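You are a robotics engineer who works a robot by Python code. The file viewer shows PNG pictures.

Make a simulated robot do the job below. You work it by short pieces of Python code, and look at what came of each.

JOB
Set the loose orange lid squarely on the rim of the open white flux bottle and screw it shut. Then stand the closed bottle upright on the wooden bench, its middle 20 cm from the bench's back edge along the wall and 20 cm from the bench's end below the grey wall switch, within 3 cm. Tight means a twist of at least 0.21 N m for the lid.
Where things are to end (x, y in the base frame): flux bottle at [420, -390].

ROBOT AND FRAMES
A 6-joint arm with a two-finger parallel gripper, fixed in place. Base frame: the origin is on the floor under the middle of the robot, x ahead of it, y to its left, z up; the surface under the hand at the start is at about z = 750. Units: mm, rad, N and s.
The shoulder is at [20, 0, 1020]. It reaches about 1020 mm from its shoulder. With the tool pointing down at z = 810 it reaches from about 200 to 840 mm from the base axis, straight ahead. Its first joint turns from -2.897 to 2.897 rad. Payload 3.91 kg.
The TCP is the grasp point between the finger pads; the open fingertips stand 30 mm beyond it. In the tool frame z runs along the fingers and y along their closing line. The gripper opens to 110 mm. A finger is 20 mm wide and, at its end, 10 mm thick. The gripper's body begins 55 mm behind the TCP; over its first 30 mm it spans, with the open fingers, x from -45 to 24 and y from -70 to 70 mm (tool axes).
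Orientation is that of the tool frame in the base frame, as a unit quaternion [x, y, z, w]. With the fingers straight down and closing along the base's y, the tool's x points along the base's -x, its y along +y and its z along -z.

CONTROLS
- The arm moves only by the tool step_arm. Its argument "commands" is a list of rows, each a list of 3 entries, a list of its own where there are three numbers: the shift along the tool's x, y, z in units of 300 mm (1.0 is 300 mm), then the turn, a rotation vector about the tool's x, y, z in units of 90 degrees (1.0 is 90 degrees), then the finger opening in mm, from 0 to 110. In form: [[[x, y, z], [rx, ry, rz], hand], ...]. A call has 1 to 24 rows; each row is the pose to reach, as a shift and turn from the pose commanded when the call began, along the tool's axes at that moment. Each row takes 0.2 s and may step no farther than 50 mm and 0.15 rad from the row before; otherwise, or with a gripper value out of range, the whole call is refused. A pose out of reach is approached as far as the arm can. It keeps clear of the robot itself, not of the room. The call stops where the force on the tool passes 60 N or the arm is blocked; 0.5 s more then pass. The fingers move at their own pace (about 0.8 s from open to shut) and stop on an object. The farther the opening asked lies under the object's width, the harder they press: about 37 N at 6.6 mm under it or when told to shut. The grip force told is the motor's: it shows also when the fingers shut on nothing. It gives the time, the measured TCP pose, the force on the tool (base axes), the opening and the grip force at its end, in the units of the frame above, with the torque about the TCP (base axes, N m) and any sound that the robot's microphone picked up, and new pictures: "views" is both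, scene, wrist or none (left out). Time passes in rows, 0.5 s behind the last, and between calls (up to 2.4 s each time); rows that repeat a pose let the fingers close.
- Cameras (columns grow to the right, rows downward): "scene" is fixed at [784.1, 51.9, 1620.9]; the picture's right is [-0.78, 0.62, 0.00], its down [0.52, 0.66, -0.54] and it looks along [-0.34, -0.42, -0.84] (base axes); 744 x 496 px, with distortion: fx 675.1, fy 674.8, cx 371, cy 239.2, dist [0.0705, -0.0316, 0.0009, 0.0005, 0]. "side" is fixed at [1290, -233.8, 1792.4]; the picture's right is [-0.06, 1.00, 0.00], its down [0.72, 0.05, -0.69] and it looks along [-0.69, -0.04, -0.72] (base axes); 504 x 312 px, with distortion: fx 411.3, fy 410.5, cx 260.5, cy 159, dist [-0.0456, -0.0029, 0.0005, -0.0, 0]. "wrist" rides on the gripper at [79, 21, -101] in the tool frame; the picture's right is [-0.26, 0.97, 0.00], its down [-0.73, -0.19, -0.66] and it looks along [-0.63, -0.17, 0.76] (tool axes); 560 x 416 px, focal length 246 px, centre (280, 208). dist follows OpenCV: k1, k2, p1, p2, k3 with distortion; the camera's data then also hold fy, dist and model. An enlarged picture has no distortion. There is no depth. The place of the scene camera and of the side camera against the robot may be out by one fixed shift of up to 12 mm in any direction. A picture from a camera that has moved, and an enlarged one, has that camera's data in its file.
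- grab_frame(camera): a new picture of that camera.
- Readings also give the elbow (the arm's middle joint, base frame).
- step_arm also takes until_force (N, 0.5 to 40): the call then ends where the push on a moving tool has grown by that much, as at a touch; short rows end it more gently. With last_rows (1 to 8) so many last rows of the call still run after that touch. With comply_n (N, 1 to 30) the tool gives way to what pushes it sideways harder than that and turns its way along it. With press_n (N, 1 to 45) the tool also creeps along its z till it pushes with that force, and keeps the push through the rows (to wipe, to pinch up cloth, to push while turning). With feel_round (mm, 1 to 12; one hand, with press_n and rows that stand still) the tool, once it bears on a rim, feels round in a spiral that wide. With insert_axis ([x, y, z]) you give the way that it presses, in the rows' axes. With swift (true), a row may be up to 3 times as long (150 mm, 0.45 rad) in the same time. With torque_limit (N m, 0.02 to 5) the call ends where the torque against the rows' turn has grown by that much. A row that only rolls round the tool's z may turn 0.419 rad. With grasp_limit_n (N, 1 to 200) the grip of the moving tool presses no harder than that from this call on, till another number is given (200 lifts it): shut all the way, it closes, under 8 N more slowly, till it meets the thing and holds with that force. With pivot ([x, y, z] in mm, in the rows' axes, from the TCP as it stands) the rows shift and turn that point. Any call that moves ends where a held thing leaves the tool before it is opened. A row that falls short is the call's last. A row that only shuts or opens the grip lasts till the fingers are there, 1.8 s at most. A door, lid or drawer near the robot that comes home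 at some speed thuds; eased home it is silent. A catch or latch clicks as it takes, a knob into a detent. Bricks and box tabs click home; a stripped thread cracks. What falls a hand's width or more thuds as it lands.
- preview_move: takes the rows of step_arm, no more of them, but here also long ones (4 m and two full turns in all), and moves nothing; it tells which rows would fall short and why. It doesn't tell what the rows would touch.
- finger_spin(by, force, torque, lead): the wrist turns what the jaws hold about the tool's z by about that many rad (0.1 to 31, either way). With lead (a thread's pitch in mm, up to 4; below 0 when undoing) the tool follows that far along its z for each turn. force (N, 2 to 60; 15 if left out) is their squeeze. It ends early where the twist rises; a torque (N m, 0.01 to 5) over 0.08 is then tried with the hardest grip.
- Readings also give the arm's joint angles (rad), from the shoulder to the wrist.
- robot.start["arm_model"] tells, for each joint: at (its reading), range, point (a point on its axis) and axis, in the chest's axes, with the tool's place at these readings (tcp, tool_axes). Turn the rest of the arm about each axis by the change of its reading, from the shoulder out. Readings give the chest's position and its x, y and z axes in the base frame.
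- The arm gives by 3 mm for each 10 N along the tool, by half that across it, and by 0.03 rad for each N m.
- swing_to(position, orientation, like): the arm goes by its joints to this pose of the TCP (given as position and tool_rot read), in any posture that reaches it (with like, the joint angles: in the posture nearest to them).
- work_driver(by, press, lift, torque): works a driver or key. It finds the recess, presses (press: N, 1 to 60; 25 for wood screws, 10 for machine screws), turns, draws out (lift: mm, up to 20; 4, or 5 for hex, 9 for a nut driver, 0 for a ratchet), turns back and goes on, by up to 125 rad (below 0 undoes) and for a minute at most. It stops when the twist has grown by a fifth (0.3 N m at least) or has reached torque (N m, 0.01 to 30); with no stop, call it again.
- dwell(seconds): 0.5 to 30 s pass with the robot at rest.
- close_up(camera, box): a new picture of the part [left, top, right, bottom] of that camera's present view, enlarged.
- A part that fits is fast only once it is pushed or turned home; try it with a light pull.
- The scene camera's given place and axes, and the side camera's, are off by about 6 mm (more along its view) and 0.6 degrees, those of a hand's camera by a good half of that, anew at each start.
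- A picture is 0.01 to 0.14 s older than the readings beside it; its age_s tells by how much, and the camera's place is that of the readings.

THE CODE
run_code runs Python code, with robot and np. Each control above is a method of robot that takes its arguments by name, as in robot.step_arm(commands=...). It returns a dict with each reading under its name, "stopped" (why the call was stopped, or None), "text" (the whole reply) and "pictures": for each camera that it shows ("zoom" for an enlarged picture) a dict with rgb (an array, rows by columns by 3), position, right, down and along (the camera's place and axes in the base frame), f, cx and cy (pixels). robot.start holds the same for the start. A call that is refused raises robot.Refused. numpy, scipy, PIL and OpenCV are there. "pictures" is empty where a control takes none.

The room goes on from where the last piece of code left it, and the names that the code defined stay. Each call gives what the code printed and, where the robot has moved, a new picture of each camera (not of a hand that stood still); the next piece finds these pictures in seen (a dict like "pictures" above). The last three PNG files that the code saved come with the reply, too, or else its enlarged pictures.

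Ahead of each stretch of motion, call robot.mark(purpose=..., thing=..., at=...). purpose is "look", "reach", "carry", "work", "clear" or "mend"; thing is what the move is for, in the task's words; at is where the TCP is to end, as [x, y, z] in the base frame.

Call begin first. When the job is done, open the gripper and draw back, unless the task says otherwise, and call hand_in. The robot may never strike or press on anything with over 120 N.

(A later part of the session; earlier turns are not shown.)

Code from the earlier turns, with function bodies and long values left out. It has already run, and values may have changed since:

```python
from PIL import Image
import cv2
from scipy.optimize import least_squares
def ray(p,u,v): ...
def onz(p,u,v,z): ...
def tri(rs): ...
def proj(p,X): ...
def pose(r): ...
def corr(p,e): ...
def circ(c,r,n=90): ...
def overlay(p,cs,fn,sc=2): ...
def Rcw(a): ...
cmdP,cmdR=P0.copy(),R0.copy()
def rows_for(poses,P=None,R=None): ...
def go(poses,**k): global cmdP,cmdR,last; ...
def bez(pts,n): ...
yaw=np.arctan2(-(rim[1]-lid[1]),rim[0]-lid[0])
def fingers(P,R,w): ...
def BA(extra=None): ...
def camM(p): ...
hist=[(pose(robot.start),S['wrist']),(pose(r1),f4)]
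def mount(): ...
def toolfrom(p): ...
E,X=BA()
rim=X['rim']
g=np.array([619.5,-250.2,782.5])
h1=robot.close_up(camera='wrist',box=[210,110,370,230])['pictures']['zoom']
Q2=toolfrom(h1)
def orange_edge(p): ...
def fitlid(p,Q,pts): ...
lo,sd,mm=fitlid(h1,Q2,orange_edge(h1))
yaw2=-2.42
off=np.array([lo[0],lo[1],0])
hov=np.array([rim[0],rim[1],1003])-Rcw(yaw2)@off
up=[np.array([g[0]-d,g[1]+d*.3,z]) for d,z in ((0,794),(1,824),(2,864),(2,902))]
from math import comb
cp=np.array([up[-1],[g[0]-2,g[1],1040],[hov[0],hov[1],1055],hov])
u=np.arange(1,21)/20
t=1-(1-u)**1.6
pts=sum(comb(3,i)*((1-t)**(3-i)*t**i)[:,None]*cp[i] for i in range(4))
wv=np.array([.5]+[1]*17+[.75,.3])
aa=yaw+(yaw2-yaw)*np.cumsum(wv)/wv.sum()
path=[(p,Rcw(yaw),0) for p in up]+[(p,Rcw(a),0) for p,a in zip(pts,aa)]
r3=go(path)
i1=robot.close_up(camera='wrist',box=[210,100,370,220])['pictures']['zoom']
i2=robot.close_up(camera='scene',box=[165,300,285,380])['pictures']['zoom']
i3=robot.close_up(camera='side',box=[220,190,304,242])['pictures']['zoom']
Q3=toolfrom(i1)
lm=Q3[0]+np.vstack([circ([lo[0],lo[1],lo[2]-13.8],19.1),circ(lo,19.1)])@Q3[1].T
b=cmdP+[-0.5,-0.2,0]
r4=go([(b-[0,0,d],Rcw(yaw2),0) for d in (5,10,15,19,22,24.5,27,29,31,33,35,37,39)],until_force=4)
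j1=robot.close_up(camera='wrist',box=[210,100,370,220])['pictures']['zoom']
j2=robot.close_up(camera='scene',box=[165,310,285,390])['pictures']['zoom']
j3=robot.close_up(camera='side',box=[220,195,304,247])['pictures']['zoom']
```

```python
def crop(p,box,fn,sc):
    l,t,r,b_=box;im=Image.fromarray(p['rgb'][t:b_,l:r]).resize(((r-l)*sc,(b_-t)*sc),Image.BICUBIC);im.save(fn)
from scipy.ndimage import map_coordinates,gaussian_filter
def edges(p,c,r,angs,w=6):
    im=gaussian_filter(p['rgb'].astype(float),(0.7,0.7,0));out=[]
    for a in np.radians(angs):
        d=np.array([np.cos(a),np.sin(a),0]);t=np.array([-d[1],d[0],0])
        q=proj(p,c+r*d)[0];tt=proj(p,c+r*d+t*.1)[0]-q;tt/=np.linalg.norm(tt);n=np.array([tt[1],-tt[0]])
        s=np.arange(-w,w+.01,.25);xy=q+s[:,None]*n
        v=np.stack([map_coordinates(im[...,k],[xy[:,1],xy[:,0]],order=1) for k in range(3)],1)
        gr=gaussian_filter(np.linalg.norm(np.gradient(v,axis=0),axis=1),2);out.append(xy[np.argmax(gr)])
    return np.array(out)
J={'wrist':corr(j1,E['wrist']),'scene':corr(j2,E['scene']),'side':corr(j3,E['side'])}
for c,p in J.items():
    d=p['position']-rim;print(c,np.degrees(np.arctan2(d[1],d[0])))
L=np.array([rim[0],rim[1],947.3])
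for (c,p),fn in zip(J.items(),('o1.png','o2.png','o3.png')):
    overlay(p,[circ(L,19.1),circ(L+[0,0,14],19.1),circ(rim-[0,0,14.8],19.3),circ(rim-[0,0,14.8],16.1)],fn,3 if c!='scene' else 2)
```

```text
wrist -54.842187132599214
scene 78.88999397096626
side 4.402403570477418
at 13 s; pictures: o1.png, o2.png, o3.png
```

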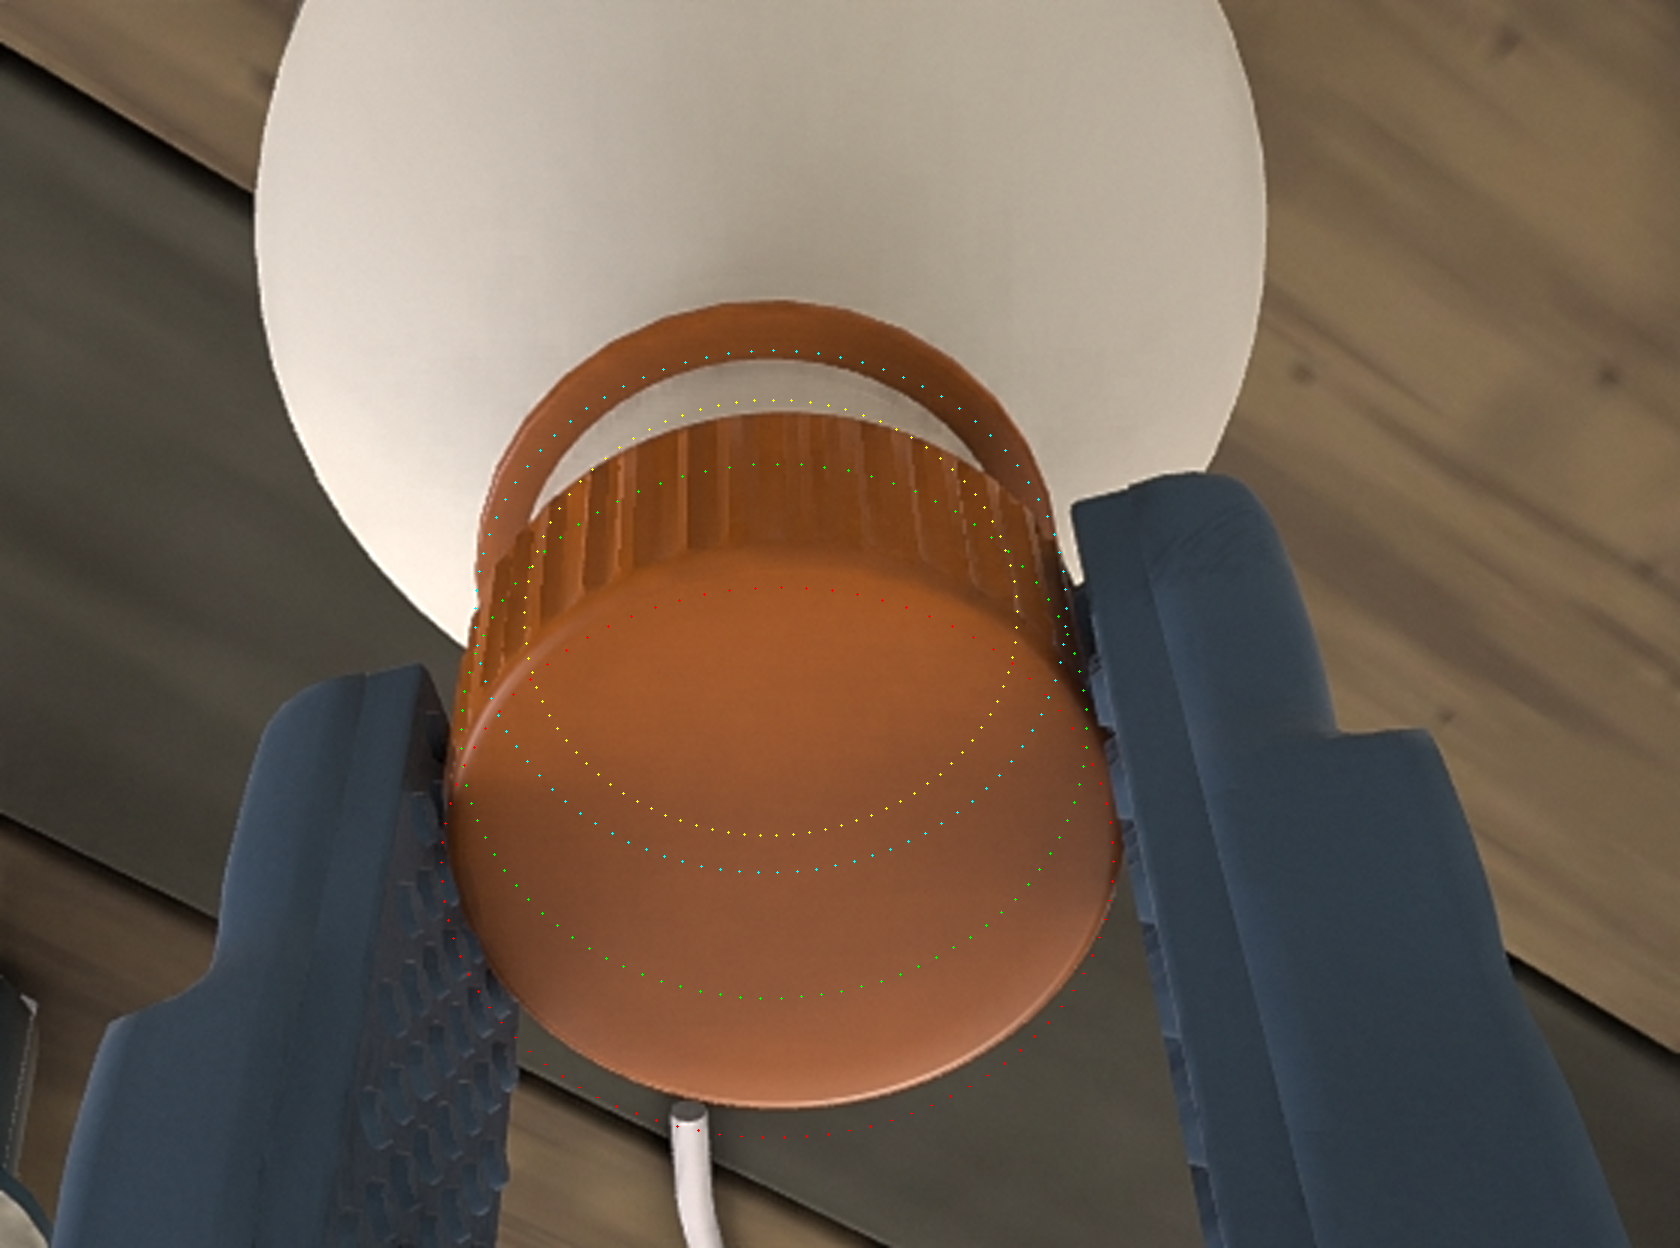

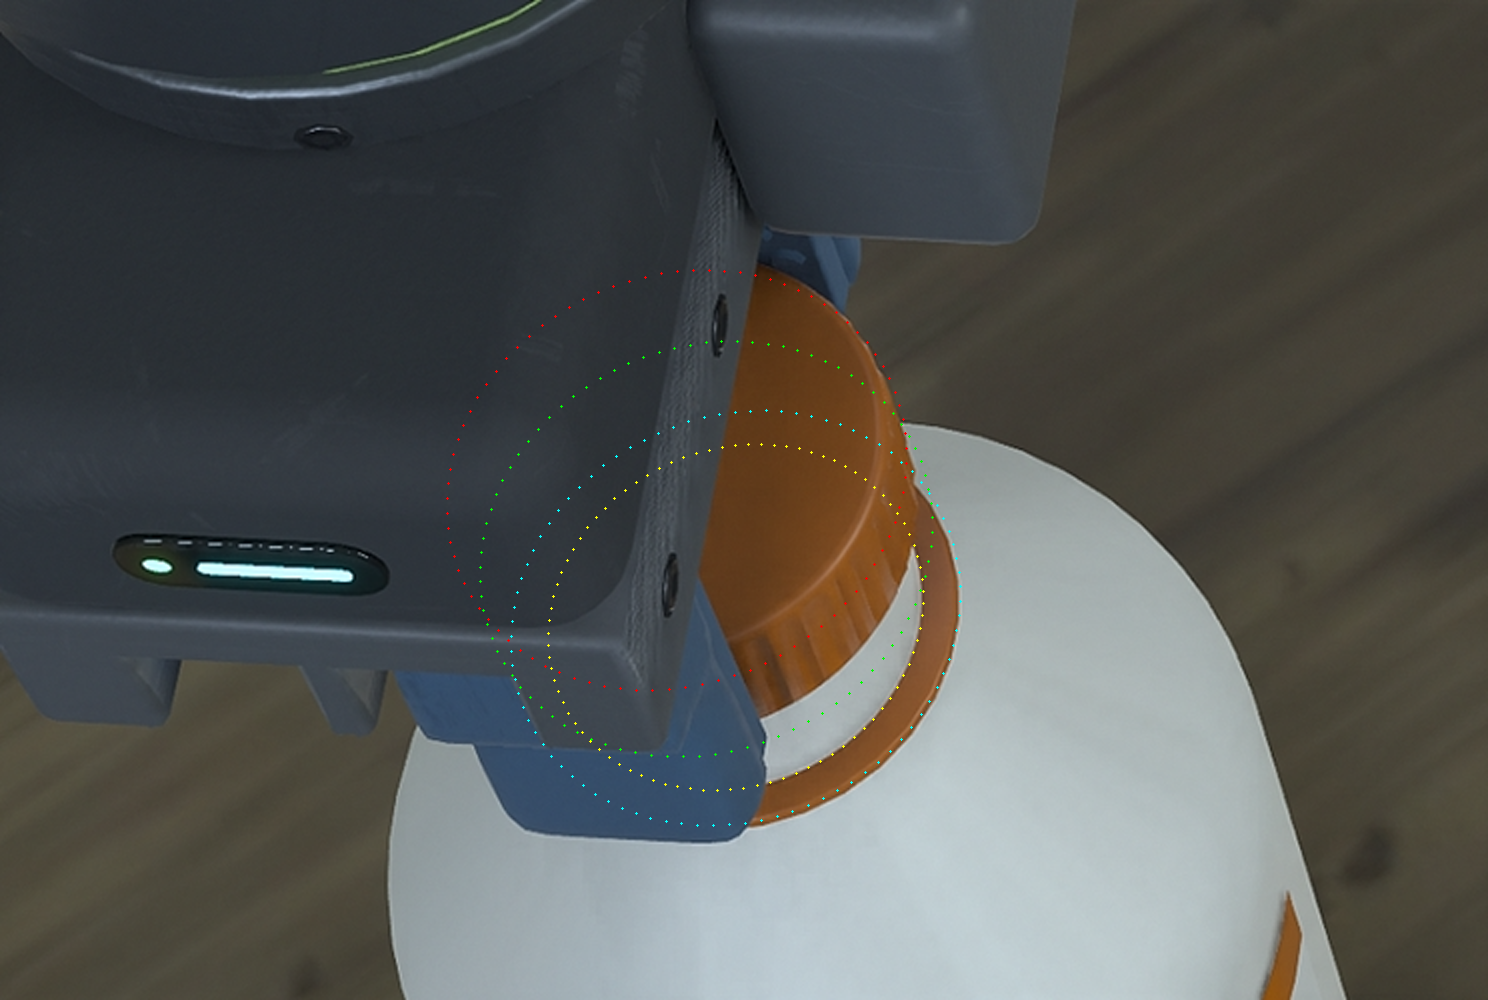

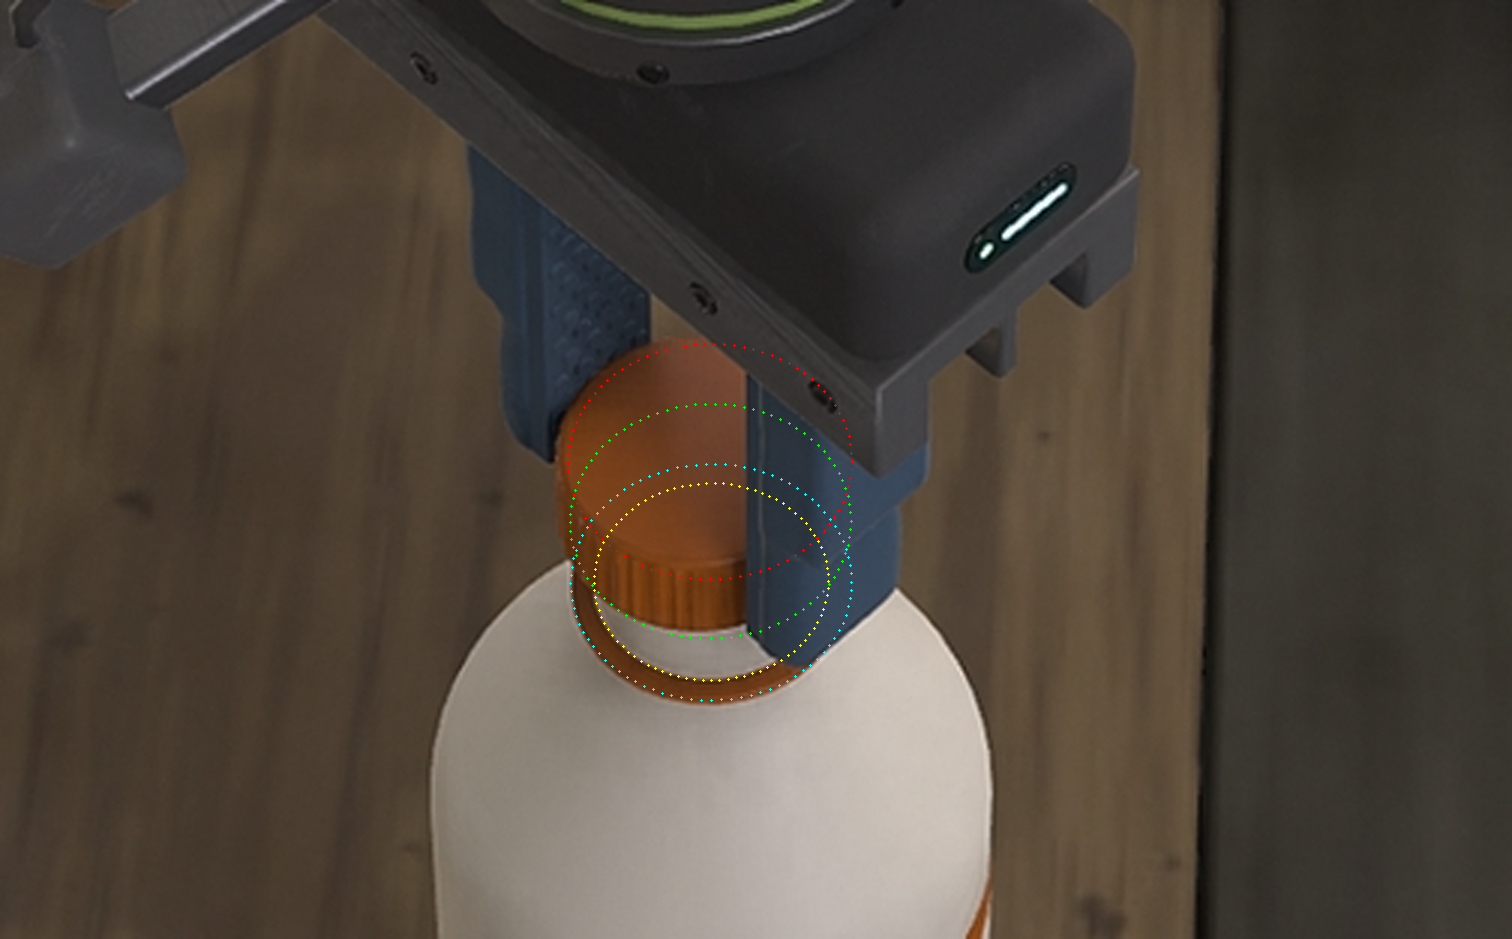

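```python
PT={'wrist':(3,{'ro':[(477,570),(500,467),(560,378),(660,316),(770,300),(880,320),(980,390),(1040,480)],'ri':[(530,515),(580,435),(660,378),(770,359),(870,378),(950,428),(982,468)],'lb':[(530,521),(600,463),(690,424),(780,411),(880,424),(980,472)],'lt':[(520,1012),(620,1079),(780,1108),(940,1078),(1060,992),(1112,890),(447,810)]}),
'scene':(2,{'lb':[(770,714),(820,686),(870,640),(905,578)],'lt':[(765,265),(820,296),(865,345)],'ri':[(770,782),(850,740),(905,668),(921,600)],'ro':[(760,826),(860,785),(935,695),(958,600)]}),
'side':(3,{'lb':[(610,598),(650,622),(700,631),(745,624)],'lt':[(555,455),(580,390),(640,347),(690,338)],'ro':[(570,590),(600,660),(650,693),(710,705),(770,692)],'ri':[(597,595),(630,650),(710,679),(770,664)]})}
def f(x):
    d=x[:3];rl,rt,hl,rro,hro=x[3:8];r=[]
    ring=rim-[0,0,14.8]
    G={'ri':(ring,16.0),'ro':(ring-[0,0,hro],rro),'lb':(rim+d,rl),'lt':(rim+d+[0,0,hl],rt)}
    for i,(c,(sc,D)) in enumerate(PT.items()):
        p=dict(J[c]);sh=x[8+3*i:11+3*i];p['position']=p['position']+sh;r+=list(sh/2*0.1)
        for k,l in D.items():
            for u,v in l: r.append(np.linalg.norm(onz(p,(u+.5)/sc-.5,(v+.5)/sc-.5,G[k][0][2])-G[k][0])-G[k][1])
    return r
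s=least_squares(f,np.r_[0,0,0,19,19,14,19.3,0.5,np.zeros(9)]);print(s.x,np.std(s.fun),np.sqrt(np.diag(np.linalg.inv(s.jac.T@s.jac)))[:3]*np.std(s.fun))
```

```text
[ 0.114 -1.328  1.351 18.954 18.897 14.326 18.833  2.076 -1.895  2.256 -0.396 -0.043  0.071  0.345  0.687  0.237  0.885] 0.1570679857469779 [0.081 0.067 0.503]
at 13 s; pictures: none, as the robot has not moved
```

```python
cmdP=np.array([b[0],b[1],979.7]);cmdR=Rcw(yaw2)
b2_=cmdP+[-0.3,1.5,0]
r5=go([(b2_-[0,0,d],Rcw(yaw2),0) for d in (-0.5,0,1,2,3.5,5,6.5,8,9.5,11,12.5,14,15.5)],until_force=4)
def three():
    return (robot.close_up(camera='wrist',box=[210,100,370,220])['pictures']['zoom'],robot.close_up(camera='scene',box=[165,310,285,390])['pictures']['zoom'],robot.close_up(camera='side',box=[220,195,304,247])['pictures']['zoom'])
k1,k2,k3=three()
```

```text
time: 15.8
position: [714.2, -277.1, 970.7]
tool_rot: [0.936, -0.353, 0.0, 0.0]
ft_force: [0.7, 0.3, 0.5]
moment: [0.01, 0.04, 0.0]
grip_width: 36.6
grasp_force: 37.2
joint angles: [0.379, 1.066, 0.0, 0.614, -0.002, 1.461, -2.798]
elbow: [350.0, -132.7, 1248.6]
joints allow a turn about the tool's z of: [5.76, -0.175]
chest position: [-1.2, -0.1, 1020.6]
chest axes: [[1.0, 0.0, 0.0], [0.0, 1.0, 0.0], [0.0, 0.0, 1.0]]
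stopped in row 12: the force on the tool changed by as much as was asked; the commanded pose now lies on the row's line, as far along as the tool got
at 16 s; pictures: scene, wrist, side, 044_zoom.png, 045_zoom.png, 046_zoom.png
```

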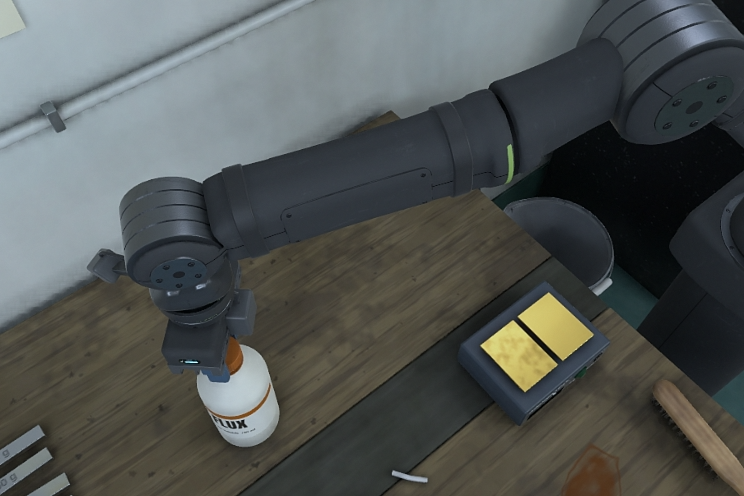

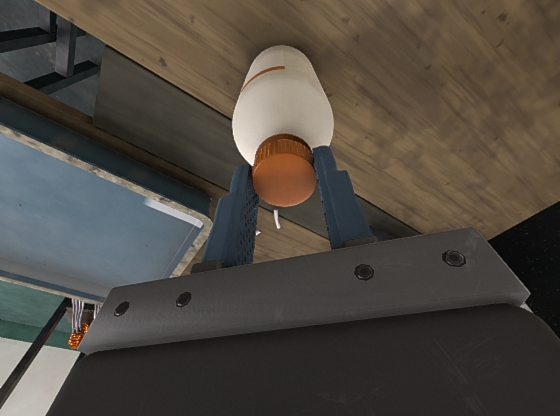

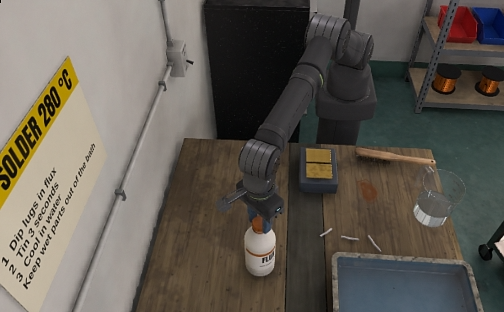

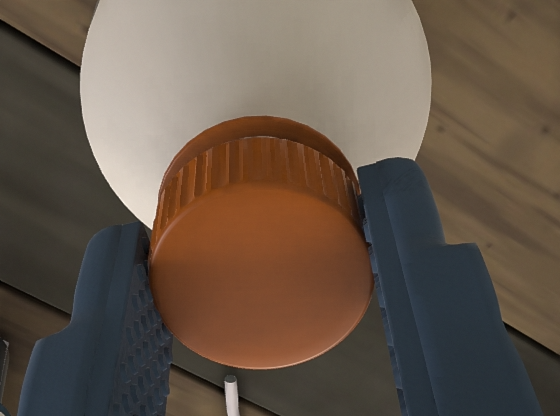

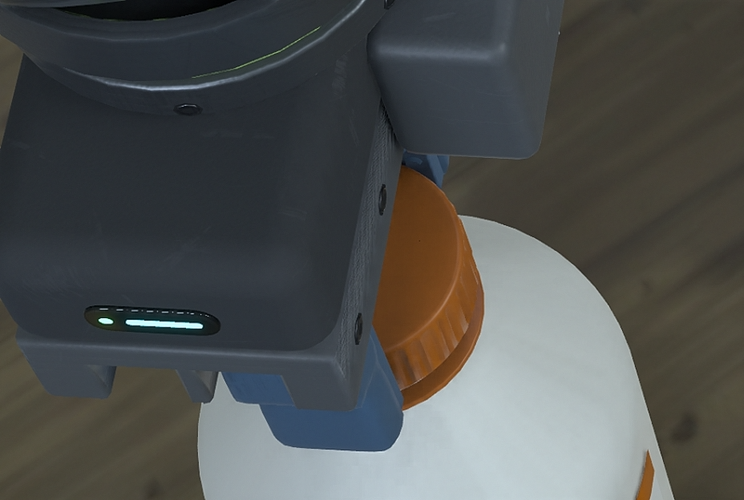

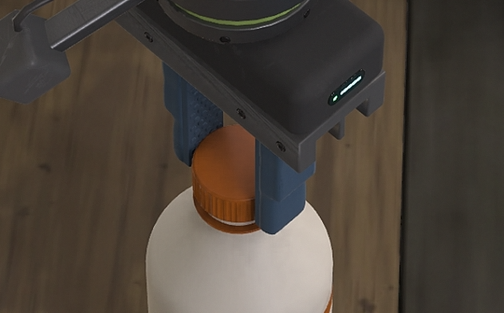

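```python
robot.mark(purpose='work',thing='orange lid',at=[float(rim[0]),float(rim[1]),967])
sh=(Rcw(yaw2).T@np.array([0.4,-0.5,0])/300).tolist()
ang=np.r_[0,0.1,0.1+np.arange(1,23)*(5.58/22)]
r6=robot.step_arm(commands=[[sh,[0,0,float(a/(np.pi/2))],0] for a in ang],press_n=15,torque_limit=0.15,pivot=[-0.5,0,0])
print(r6['text'])
k1=robot.close_up(camera='wrist',box=[210,100,370,220])['pictures']['zoom']
k2=robot.close_up(camera='scene',box=[170,320,370,460])['pictures']['zoom']
k3=robot.close_up(camera='side',box=[215,205,315,285])['pictures']['zoom']
```

```text
time: 20.5
position: [715.8, -276.6, 968.3]
tool_rot: [0.874, 0.486, 0.001, 0.003]
ft_force: [0.3, 0.3, 1.1]
moment: [-0.02, -0.05, 0.03]
grip_width: 36.6
grasp_force: 36.5
joint angles: [0.379, 1.066, 0.0, 0.621, -0.002, 1.449, 1.747]
elbow: [350.0, -132.7, 1248.6]
joints allow a turn about the tool's z of: [1.222, -4.712]
chest position: [-1.2, -0.1, 1020.6]
chest axes: [[1.0, 0.0, 0.0], [0.0, 1.0, 0.0], [0.0, 0.0, 1.0]]
stopped in row 21: the torque grew by the amount asked; the commanded pose is now the measured one
at 20 s; pictures: scene, wrist, side, 049_zoom.png, 050_zoom.png, 051_zoom.png
```

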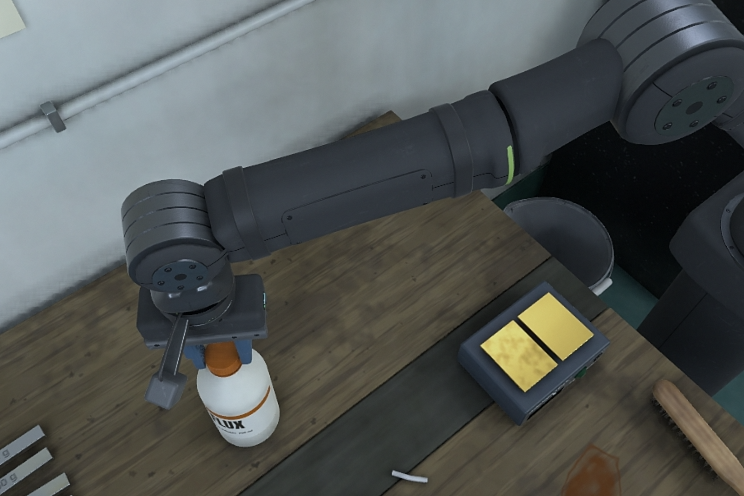

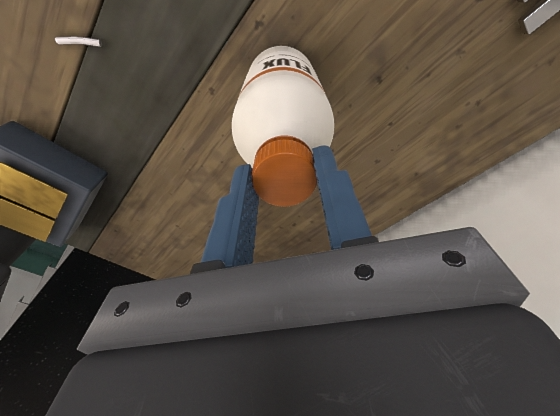

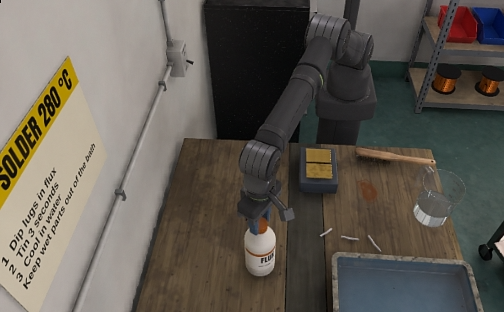

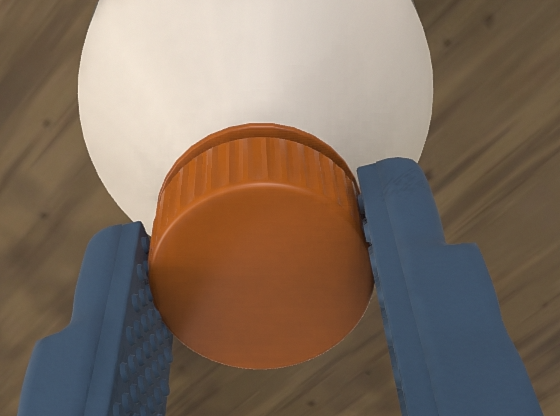

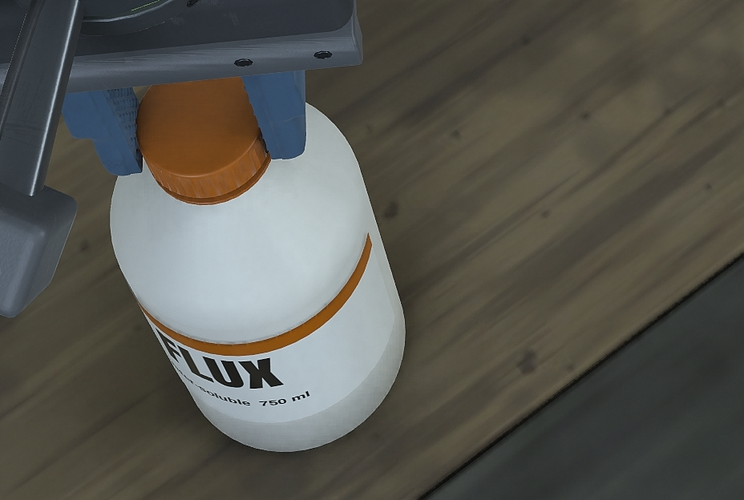

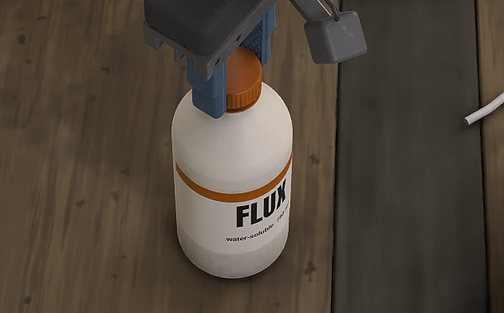

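```python
ang=np.r_[0,0,0.005,0.005+np.arange(1,22)*0.035]
r7=robot.step_arm(commands=[[[0,0,0],[0,0,float(a/(np.pi/2))],0] for a in ang],press_n=25,torque_limit=0.32,pivot=[-0.5,0,0])
print(r7['text'])
m1=robot.close_up(camera='wrist',box=[210,100,370,220])['pictures']['zoom']
m2=robot.close_up(camera='scene',box=[170,320,370,460])['pictures']['zoom']
m3=robot.close_up(camera='side',box=[215,205,315,285])['pictures']['zoom']
```

```text
time: 27.2
position: [716.2, -277.1, 968.3]
tool_rot: [0.99, 0.144, 0.001, 0.001]
ft_force: [-3.0, -0.9, 24.4]
moment: [0.15, 0.28, 0.25]
grip_width: 36.6
grasp_force: 36.8
joint angles: [0.38, 1.073, 0.0, 0.613, 0.0, 1.454, 2.471]
elbow: [348.8, -129.1, 1244.9]
joints allow a turn about the tool's z of: [0.524, -5.411]
chest position: [-0.8, 0.7, 1020.1]
chest axes: [[1.0, 0.0, 0.0006], [0.0, 1.0, -0.0002], [-0.0006, 0.0002, 1.0]]
at 27 s; pictures: scene, wrist, side, 054_zoom.png, 055_zoom.png, 056_zoom.png
```

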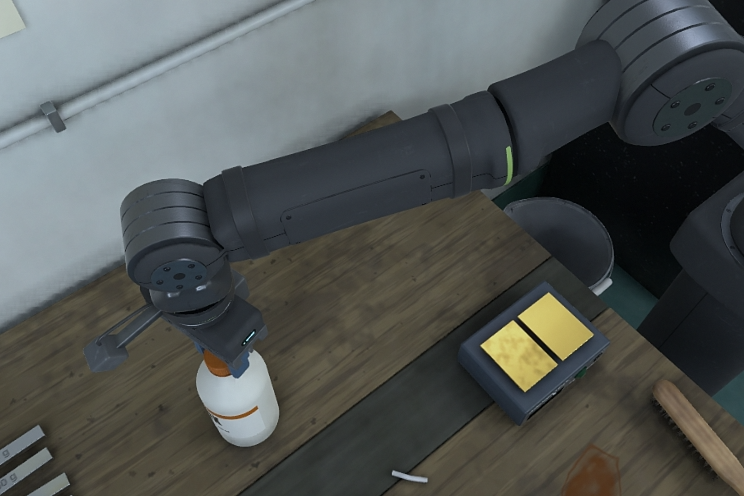

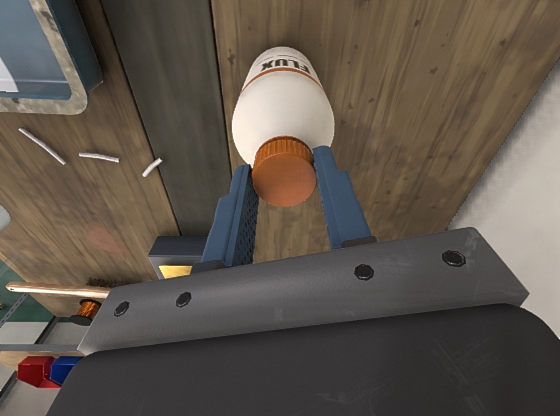

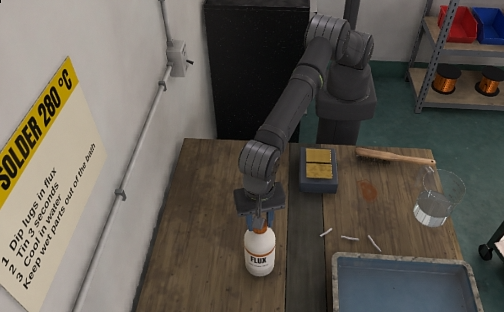

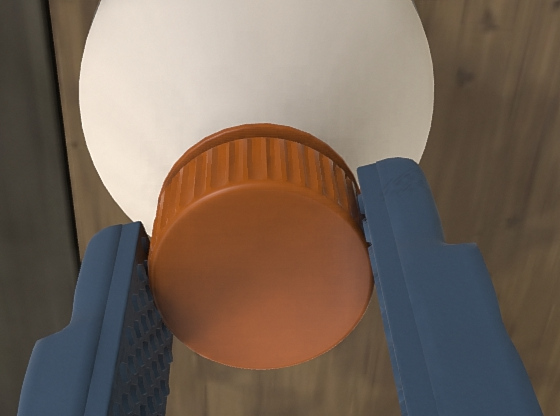

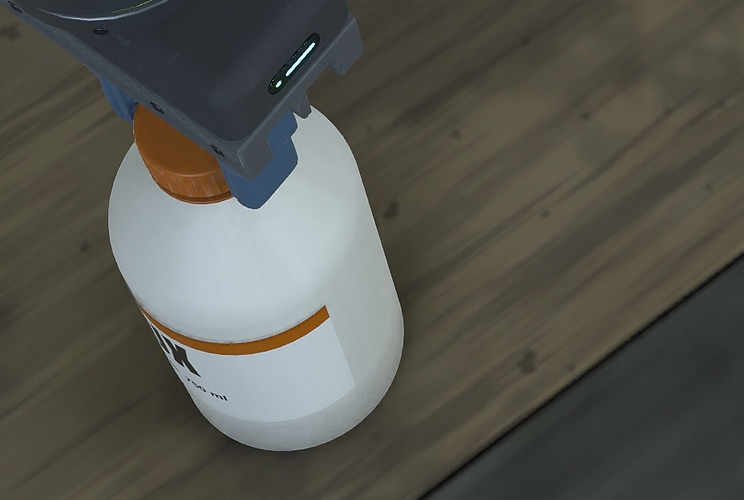

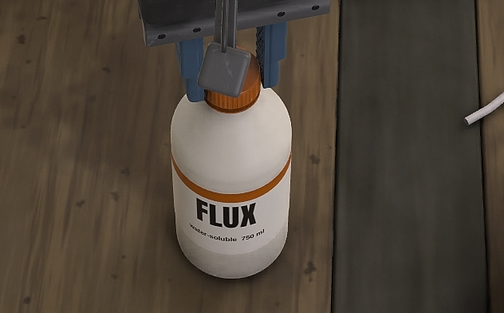

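```python
Pm,Rm=pose(r7)
sh=(Rm.T@np.array([-0.4,-0.1,0])/300).tolist()
ang=np.r_[0,0,0,np.arange(1,9)*0.028]
r8=robot.step_arm(commands=[[sh,[0,0,float(a/(np.pi/2))],0] for a in ang],press_n=37,torque_limit=0.2,pivot=[-0.5,0,0])
print(r8['text'])
n1=robot.close_up(camera='wrist',box=[210,100,370,220])
print({k:v for k,v in n1.items() if k!='pictures'});n1=n1['pictures']['zoom']
n2=robot.close_up(camera='scene',box=[170,320,370,460])['pictures']['zoom']
n3=robot.close_up(camera='side',box=[215,205,315,285])['pictures']['zoom']
```

```text
time: 30.5
position: [715.1, -278.8, 967.2]
tool_rot: [0.999, 0.036, 0.006, 0.002]
ft_force: [0.2, 0.5, 36.8]
moment: [0.18, 0.08, 0.39]
grip_width: 36.6
grasp_force: 37.3
joint angles: [0.38, 1.07, 0.0, 0.62, 0.0, 1.442, 2.69]
elbow: [347.5, -129.9, 1247.9]
joints allow a turn about the tool's z of: [0.175, -5.585]
chest position: [-1.0, 0.8, 1020.1]
chest axes: [[1.0, 0.0, 0.0009], [0.0, 1.0, -0.0003], [-0.0009, 0.0003, 1.0]]
{'stopped': None, 'text': '3.47 times; it has an f, cx and cy of its own', '3.47 times; it has an f, cx and cy of its own': ''}
at 30 s; pictures: scene, wrist, side, 059_zoom.png, 060_zoom.png, 061_zoom.png
```

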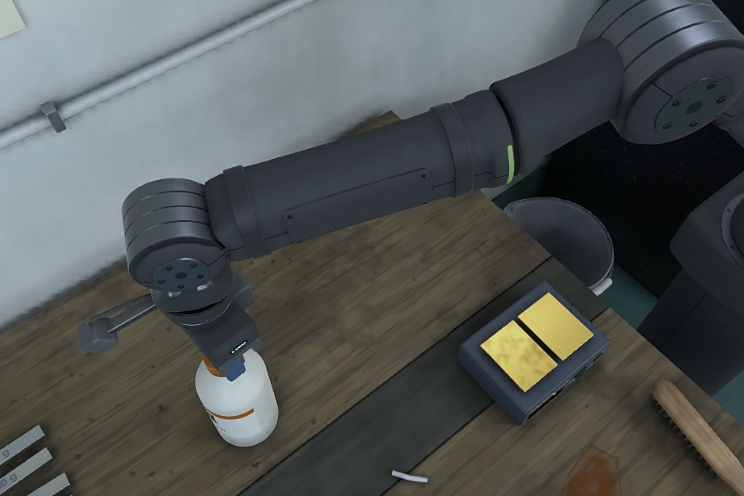

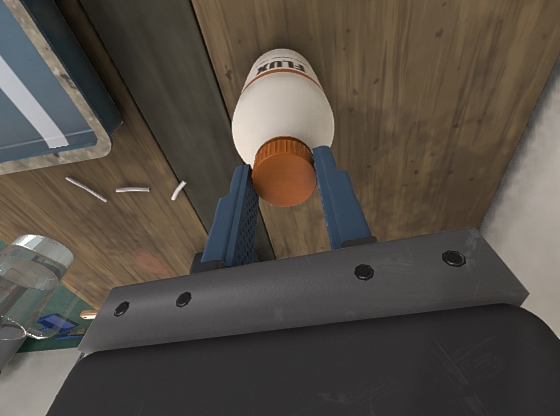

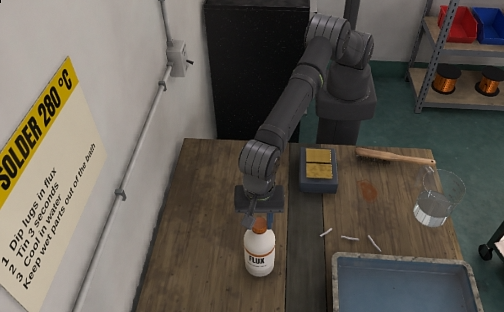

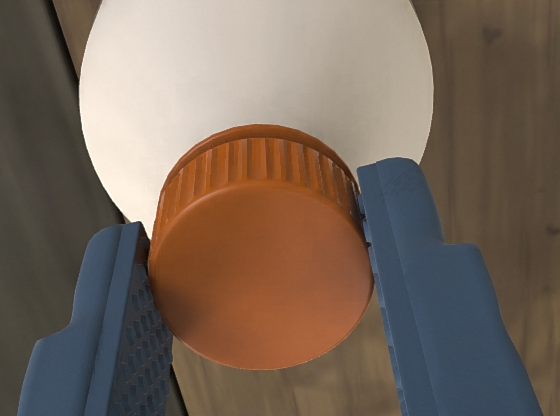

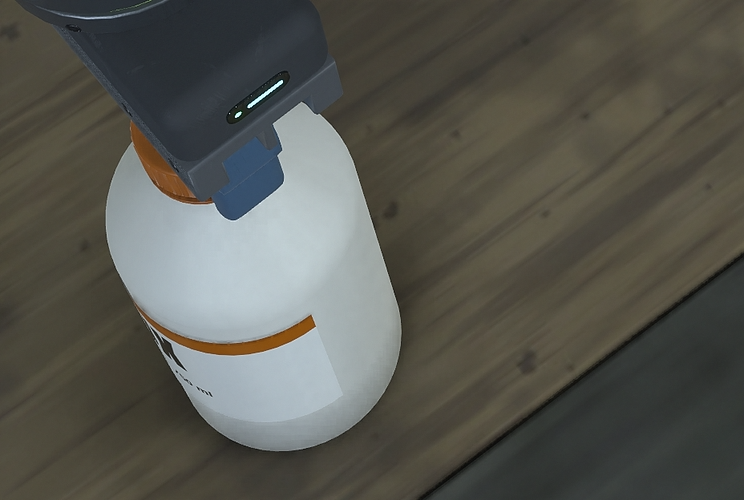

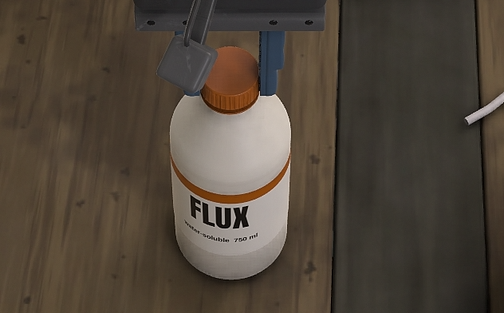

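```python
yaw3=3.07
cmdP=np.array([715.3,-277.6,957.0]);cmdR=Rcw(yaw3)
T=np.array([420.,-390.])
robot.mark(purpose='carry',thing='flux bottle',at=[420,-390,968])
st=cmdP+[0,0,11]
pts,s=bez([st,st+[0,0,75],[T[0],T[1],1040],[T[0],T[1],980]],18)
path=[(cmdP+[0,0,d],cmdR,0) for d in (4,8,11)]+[(p,cmdR,0) for p in pts]
print(pts)
pv=robot.preview_move(commands=rows_for(path))['text'];print(pv)
if 'every row is in reach' in pv:
    r9=go(path)
    q2=robot.close_up(camera='scene',box=[270,130,470,290])['pictures']['zoom']
    q3=robot.close_up(camera='side',box=[180,120,290,205])['pictures']['zoom']
```

```text
[[ 715.124 -277.667  971.132]
 [ 712.728 -278.579  979.648]
 [ 704.697 -281.636  990.605]
 [ 690.485 -287.045 1000.796]
 [ 671.507 -294.269 1009.143]
 [ 649.062 -302.812 1015.589]
 [ 624.165 -312.289 1020.245]
 [ 597.679 -322.37  1023.215]
 [ 570.4   -332.753 1024.575]
 [ 543.091 -343.148 1024.376]
 [ 516.508 -353.266 1022.651]
 [ 491.414 -362.818 1019.41 ]
 [ 468.603 -371.5   1014.639]
 [ 448.949 -378.981 1008.298]
 [ 433.515 -384.856 1000.356]
 [ 423.722 -388.583  991.174]
 [ 420.273 -389.896  983.122]
 [ 420.    -390.     980.   ]]
every row is in reach
time: 35.0
position: [417.6, -384.9, 970.5]
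tool_rot: [1.0, 0.03, 0.0, 0.003]
ft_force: [-0.2, 0.0, -4.6]
moment: [-0.01, 0.01, -0.03]
grip_width: 36.6
grasp_force: 36.5
joint angles: [0.768, 0.595, 0.0, 1.45, -0.003, 1.093, 2.318]
elbow: [172.0, -150.2, 1385.7]
joints allow a turn about the tool's z of: [0.698, -5.236]
chest position: [0.6, 0.0, 1019.8]
chest axes: [[1.0, 0.0, 0.0], [0.0, 1.0, 0.0001], [0.0, -0.0001, 1.0]]
at 35 s; pictures: scene, wrist, side, 065_zoom.png, 066_zoom.png
```

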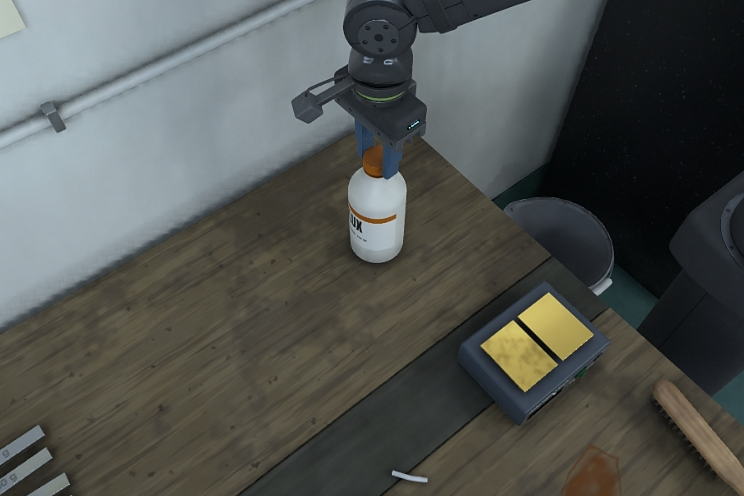

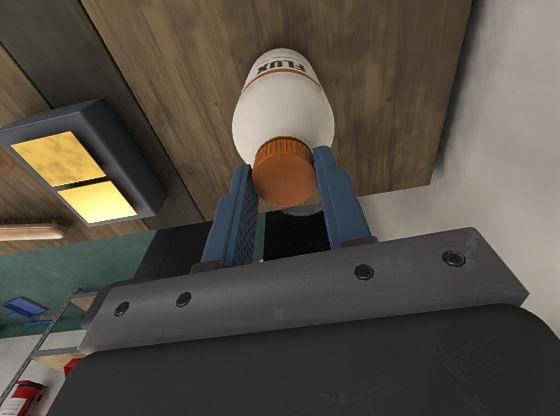

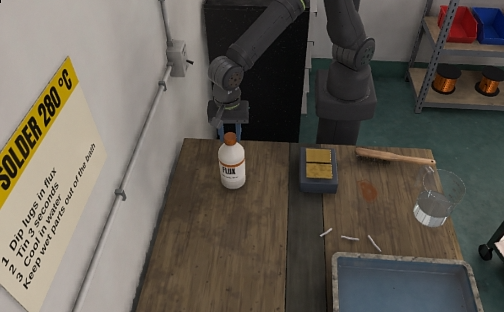

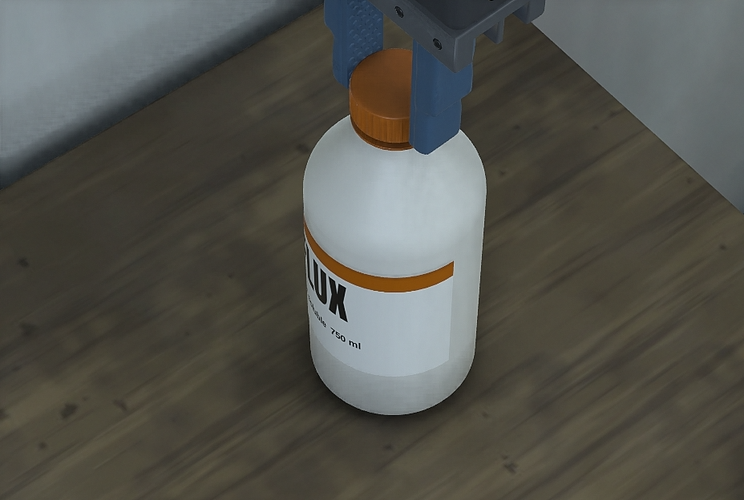

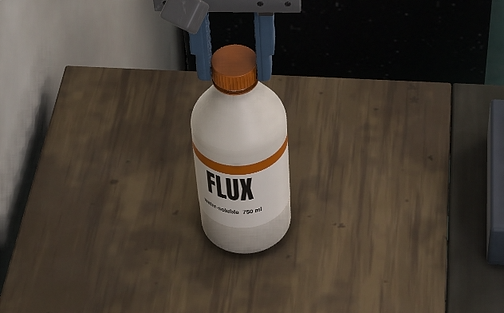

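```python
cmdP,cmdR=pose(r9)
c0=cmdP.copy()
r10=go([(c0+d,cmdR,0) for d in ([1.2,-2.5,0],[2,-4.5,-0.7],[2,-4.5,-2],[2,-4.5,-3.5],[2,-4.5,-5],[2,-4.5,-6.5],[2,-4.5,-8],[2,-4.5,-9.5])],until_force=4.5)
```

```text
time: 36.6
position: [420.2, -389.2, 967.6]
tool_rot: [1.0, 0.029, 0.0, 0.003]
ft_force: [-1.0, -0.2, -2.8]
moment: [0.02, 0.03, -0.01]
grip_width: 36.6
grasp_force: 37.3
joint angles: [0.77, 0.609, 0.0, 1.436, -0.003, 1.094, 2.314]
elbow: [173.7, -149.7, 1380.7]
joints allow a turn about the tool's z of: [0.698, -5.236]
chest position: [0.6, 0.1, 1019.8]
chest axes: [[1.0, 0.0, 0.0], [0.0, 1.0, 0.0], [0.0, 0.0, 1.0]]
stopped in row 5: the force on the tool changed by as much as was asked; the commanded pose now lies on the row's line, as far along as the tool got
at 37 s; pictures: scene, wrist, side
```

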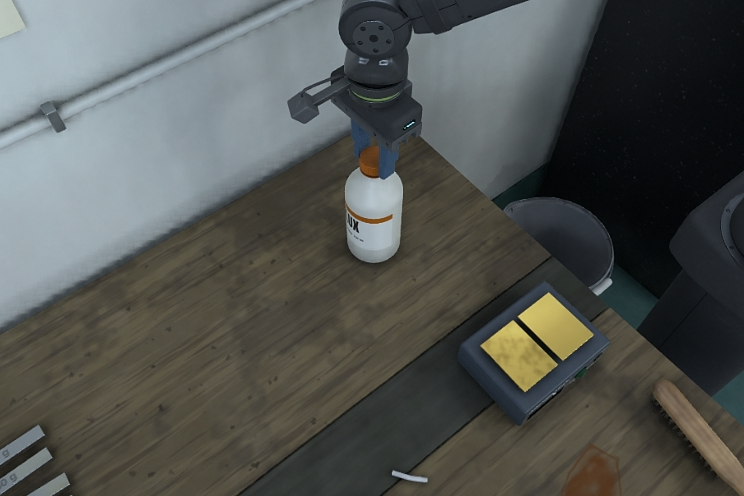

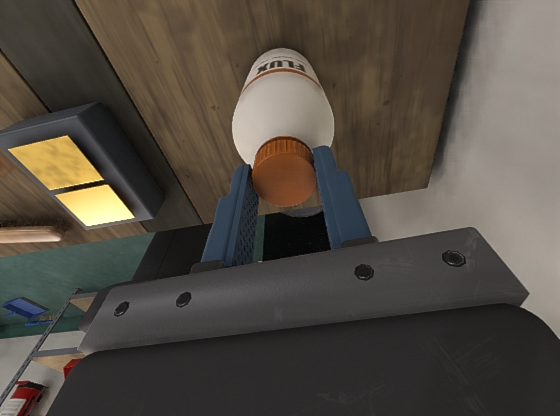

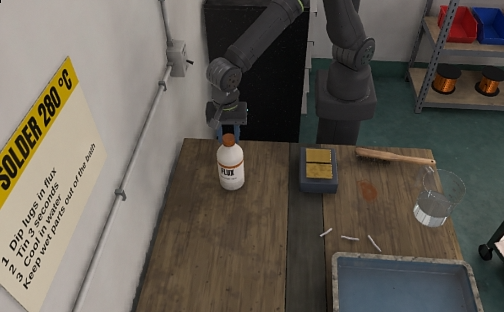

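```python
c0=cmdP-[0,0,1.0]
end=c0+[-10,35,135]
robot.mark(purpose='clear',thing='flux bottle',at=end.tolist())
pts,s=bez([c0,c0+[0,0,80],end],7)
r11=go([(c0,cmdR,0),(c0,cmdR,66)]+[(p,cmdR,66+30*k) for p,k in zip(pts,s)])
t1=robot.close_up(camera='scene',box=[270,130,470,290])['pictures']['zoom']
t2=robot.close_up(camera='side',box=[180,120,290,205])['pictures']['zoom']
t3=robot.close_up(camera='scene',box=[315,130,435,210])['pictures']['zoom']
for p,c,fn in ((t1,'scene','o1.png'),(t2,'side','o2.png')):
    overlay(corr(p,E[c]),[circ([420,-390,755],40),circ([420,-390,950],19)],fn,1.5)
Image.fromarray(t3['rgb']).save('o3.png')
```

```text
time: 39.3
position: [410.2, -354.8, 1103.8]
tool_rot: [1.0, 0.025, -0.002, 0.001]
ft_force: [0.1, 0.3, -0.2]
moment: [0.01, -0.01, -0.02]
grip_width: 94.5
grasp_force: 0.0
joint angles: [0.737, 0.414, 0.0, 1.358, -0.005, 1.37, 2.354]
elbow: [121.5, -94.2, 1417.5]
joints allow a turn about the tool's z of: [0.524, -5.236]
chest position: [0.6, 0.1, 1019.8]
chest axes: [[1.0, 0.0, 0.0], [0.0, 1.0, 0.0], [0.0, 0.0, 1.0]]
at 39 s; pictures: scene, wrist, side, o1.png, o2.png, o3.png
```

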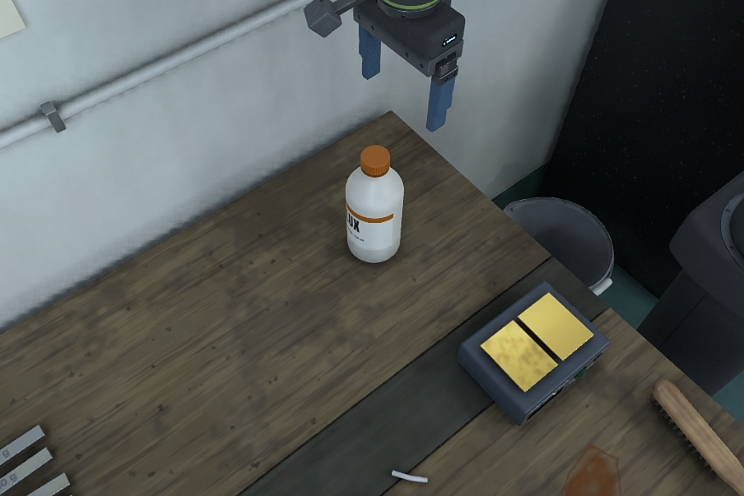

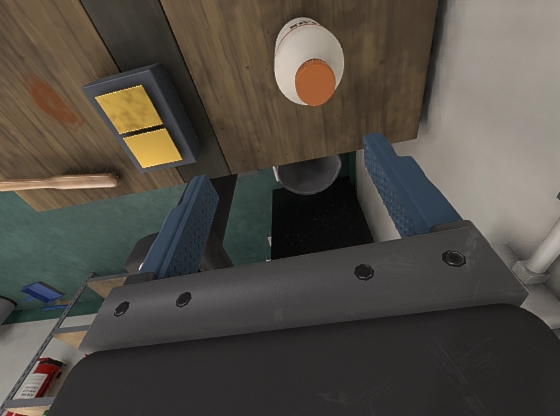

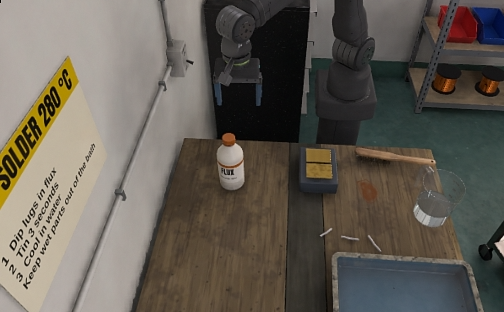

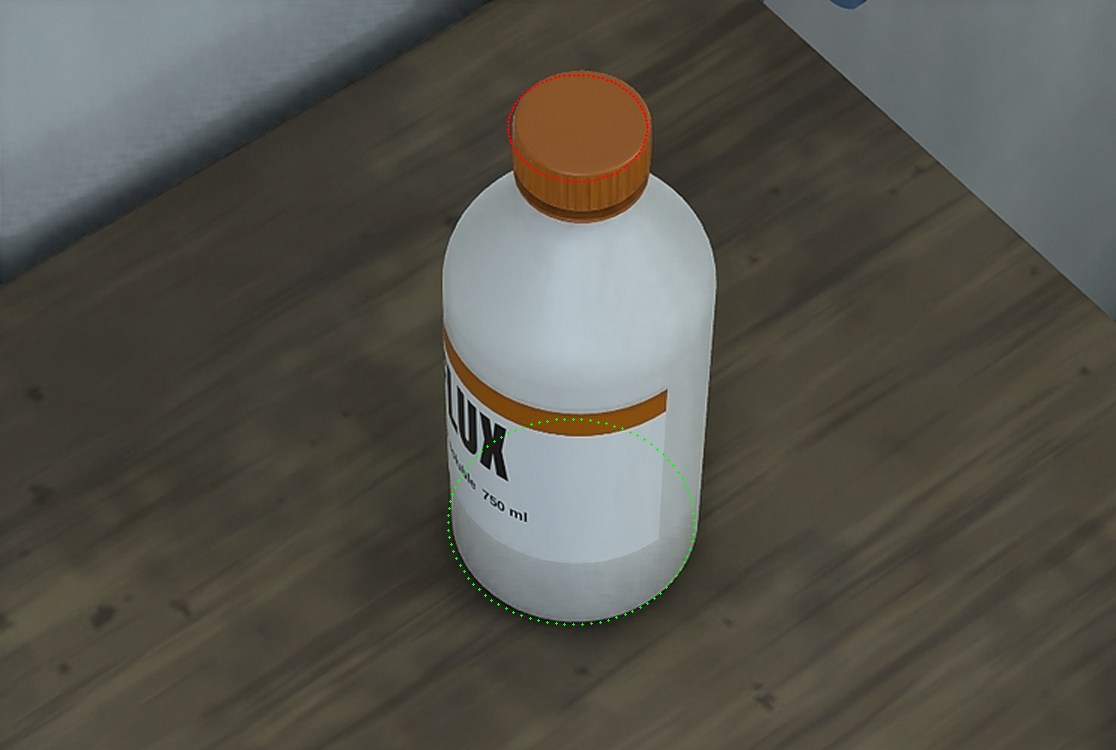

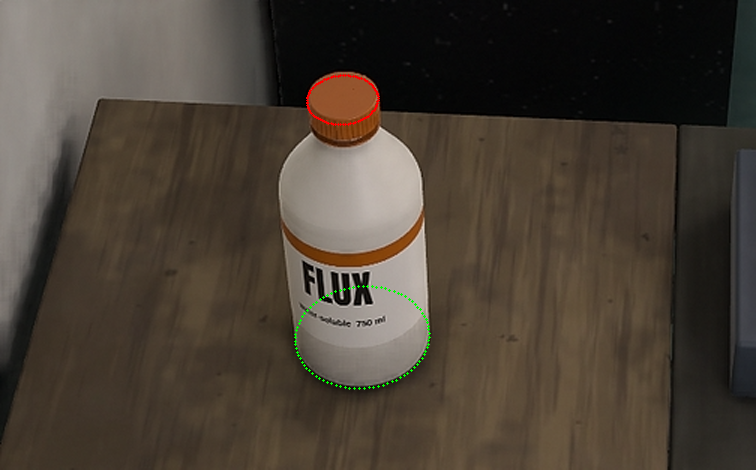

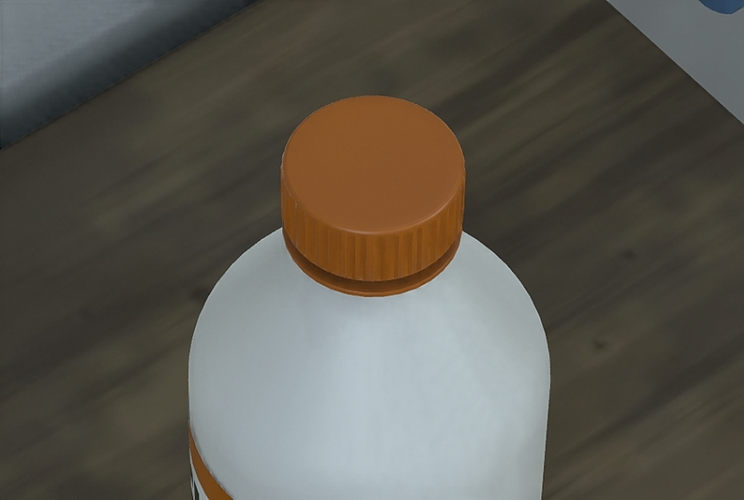

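Request:
hand_in()

```text
Handed in.
```

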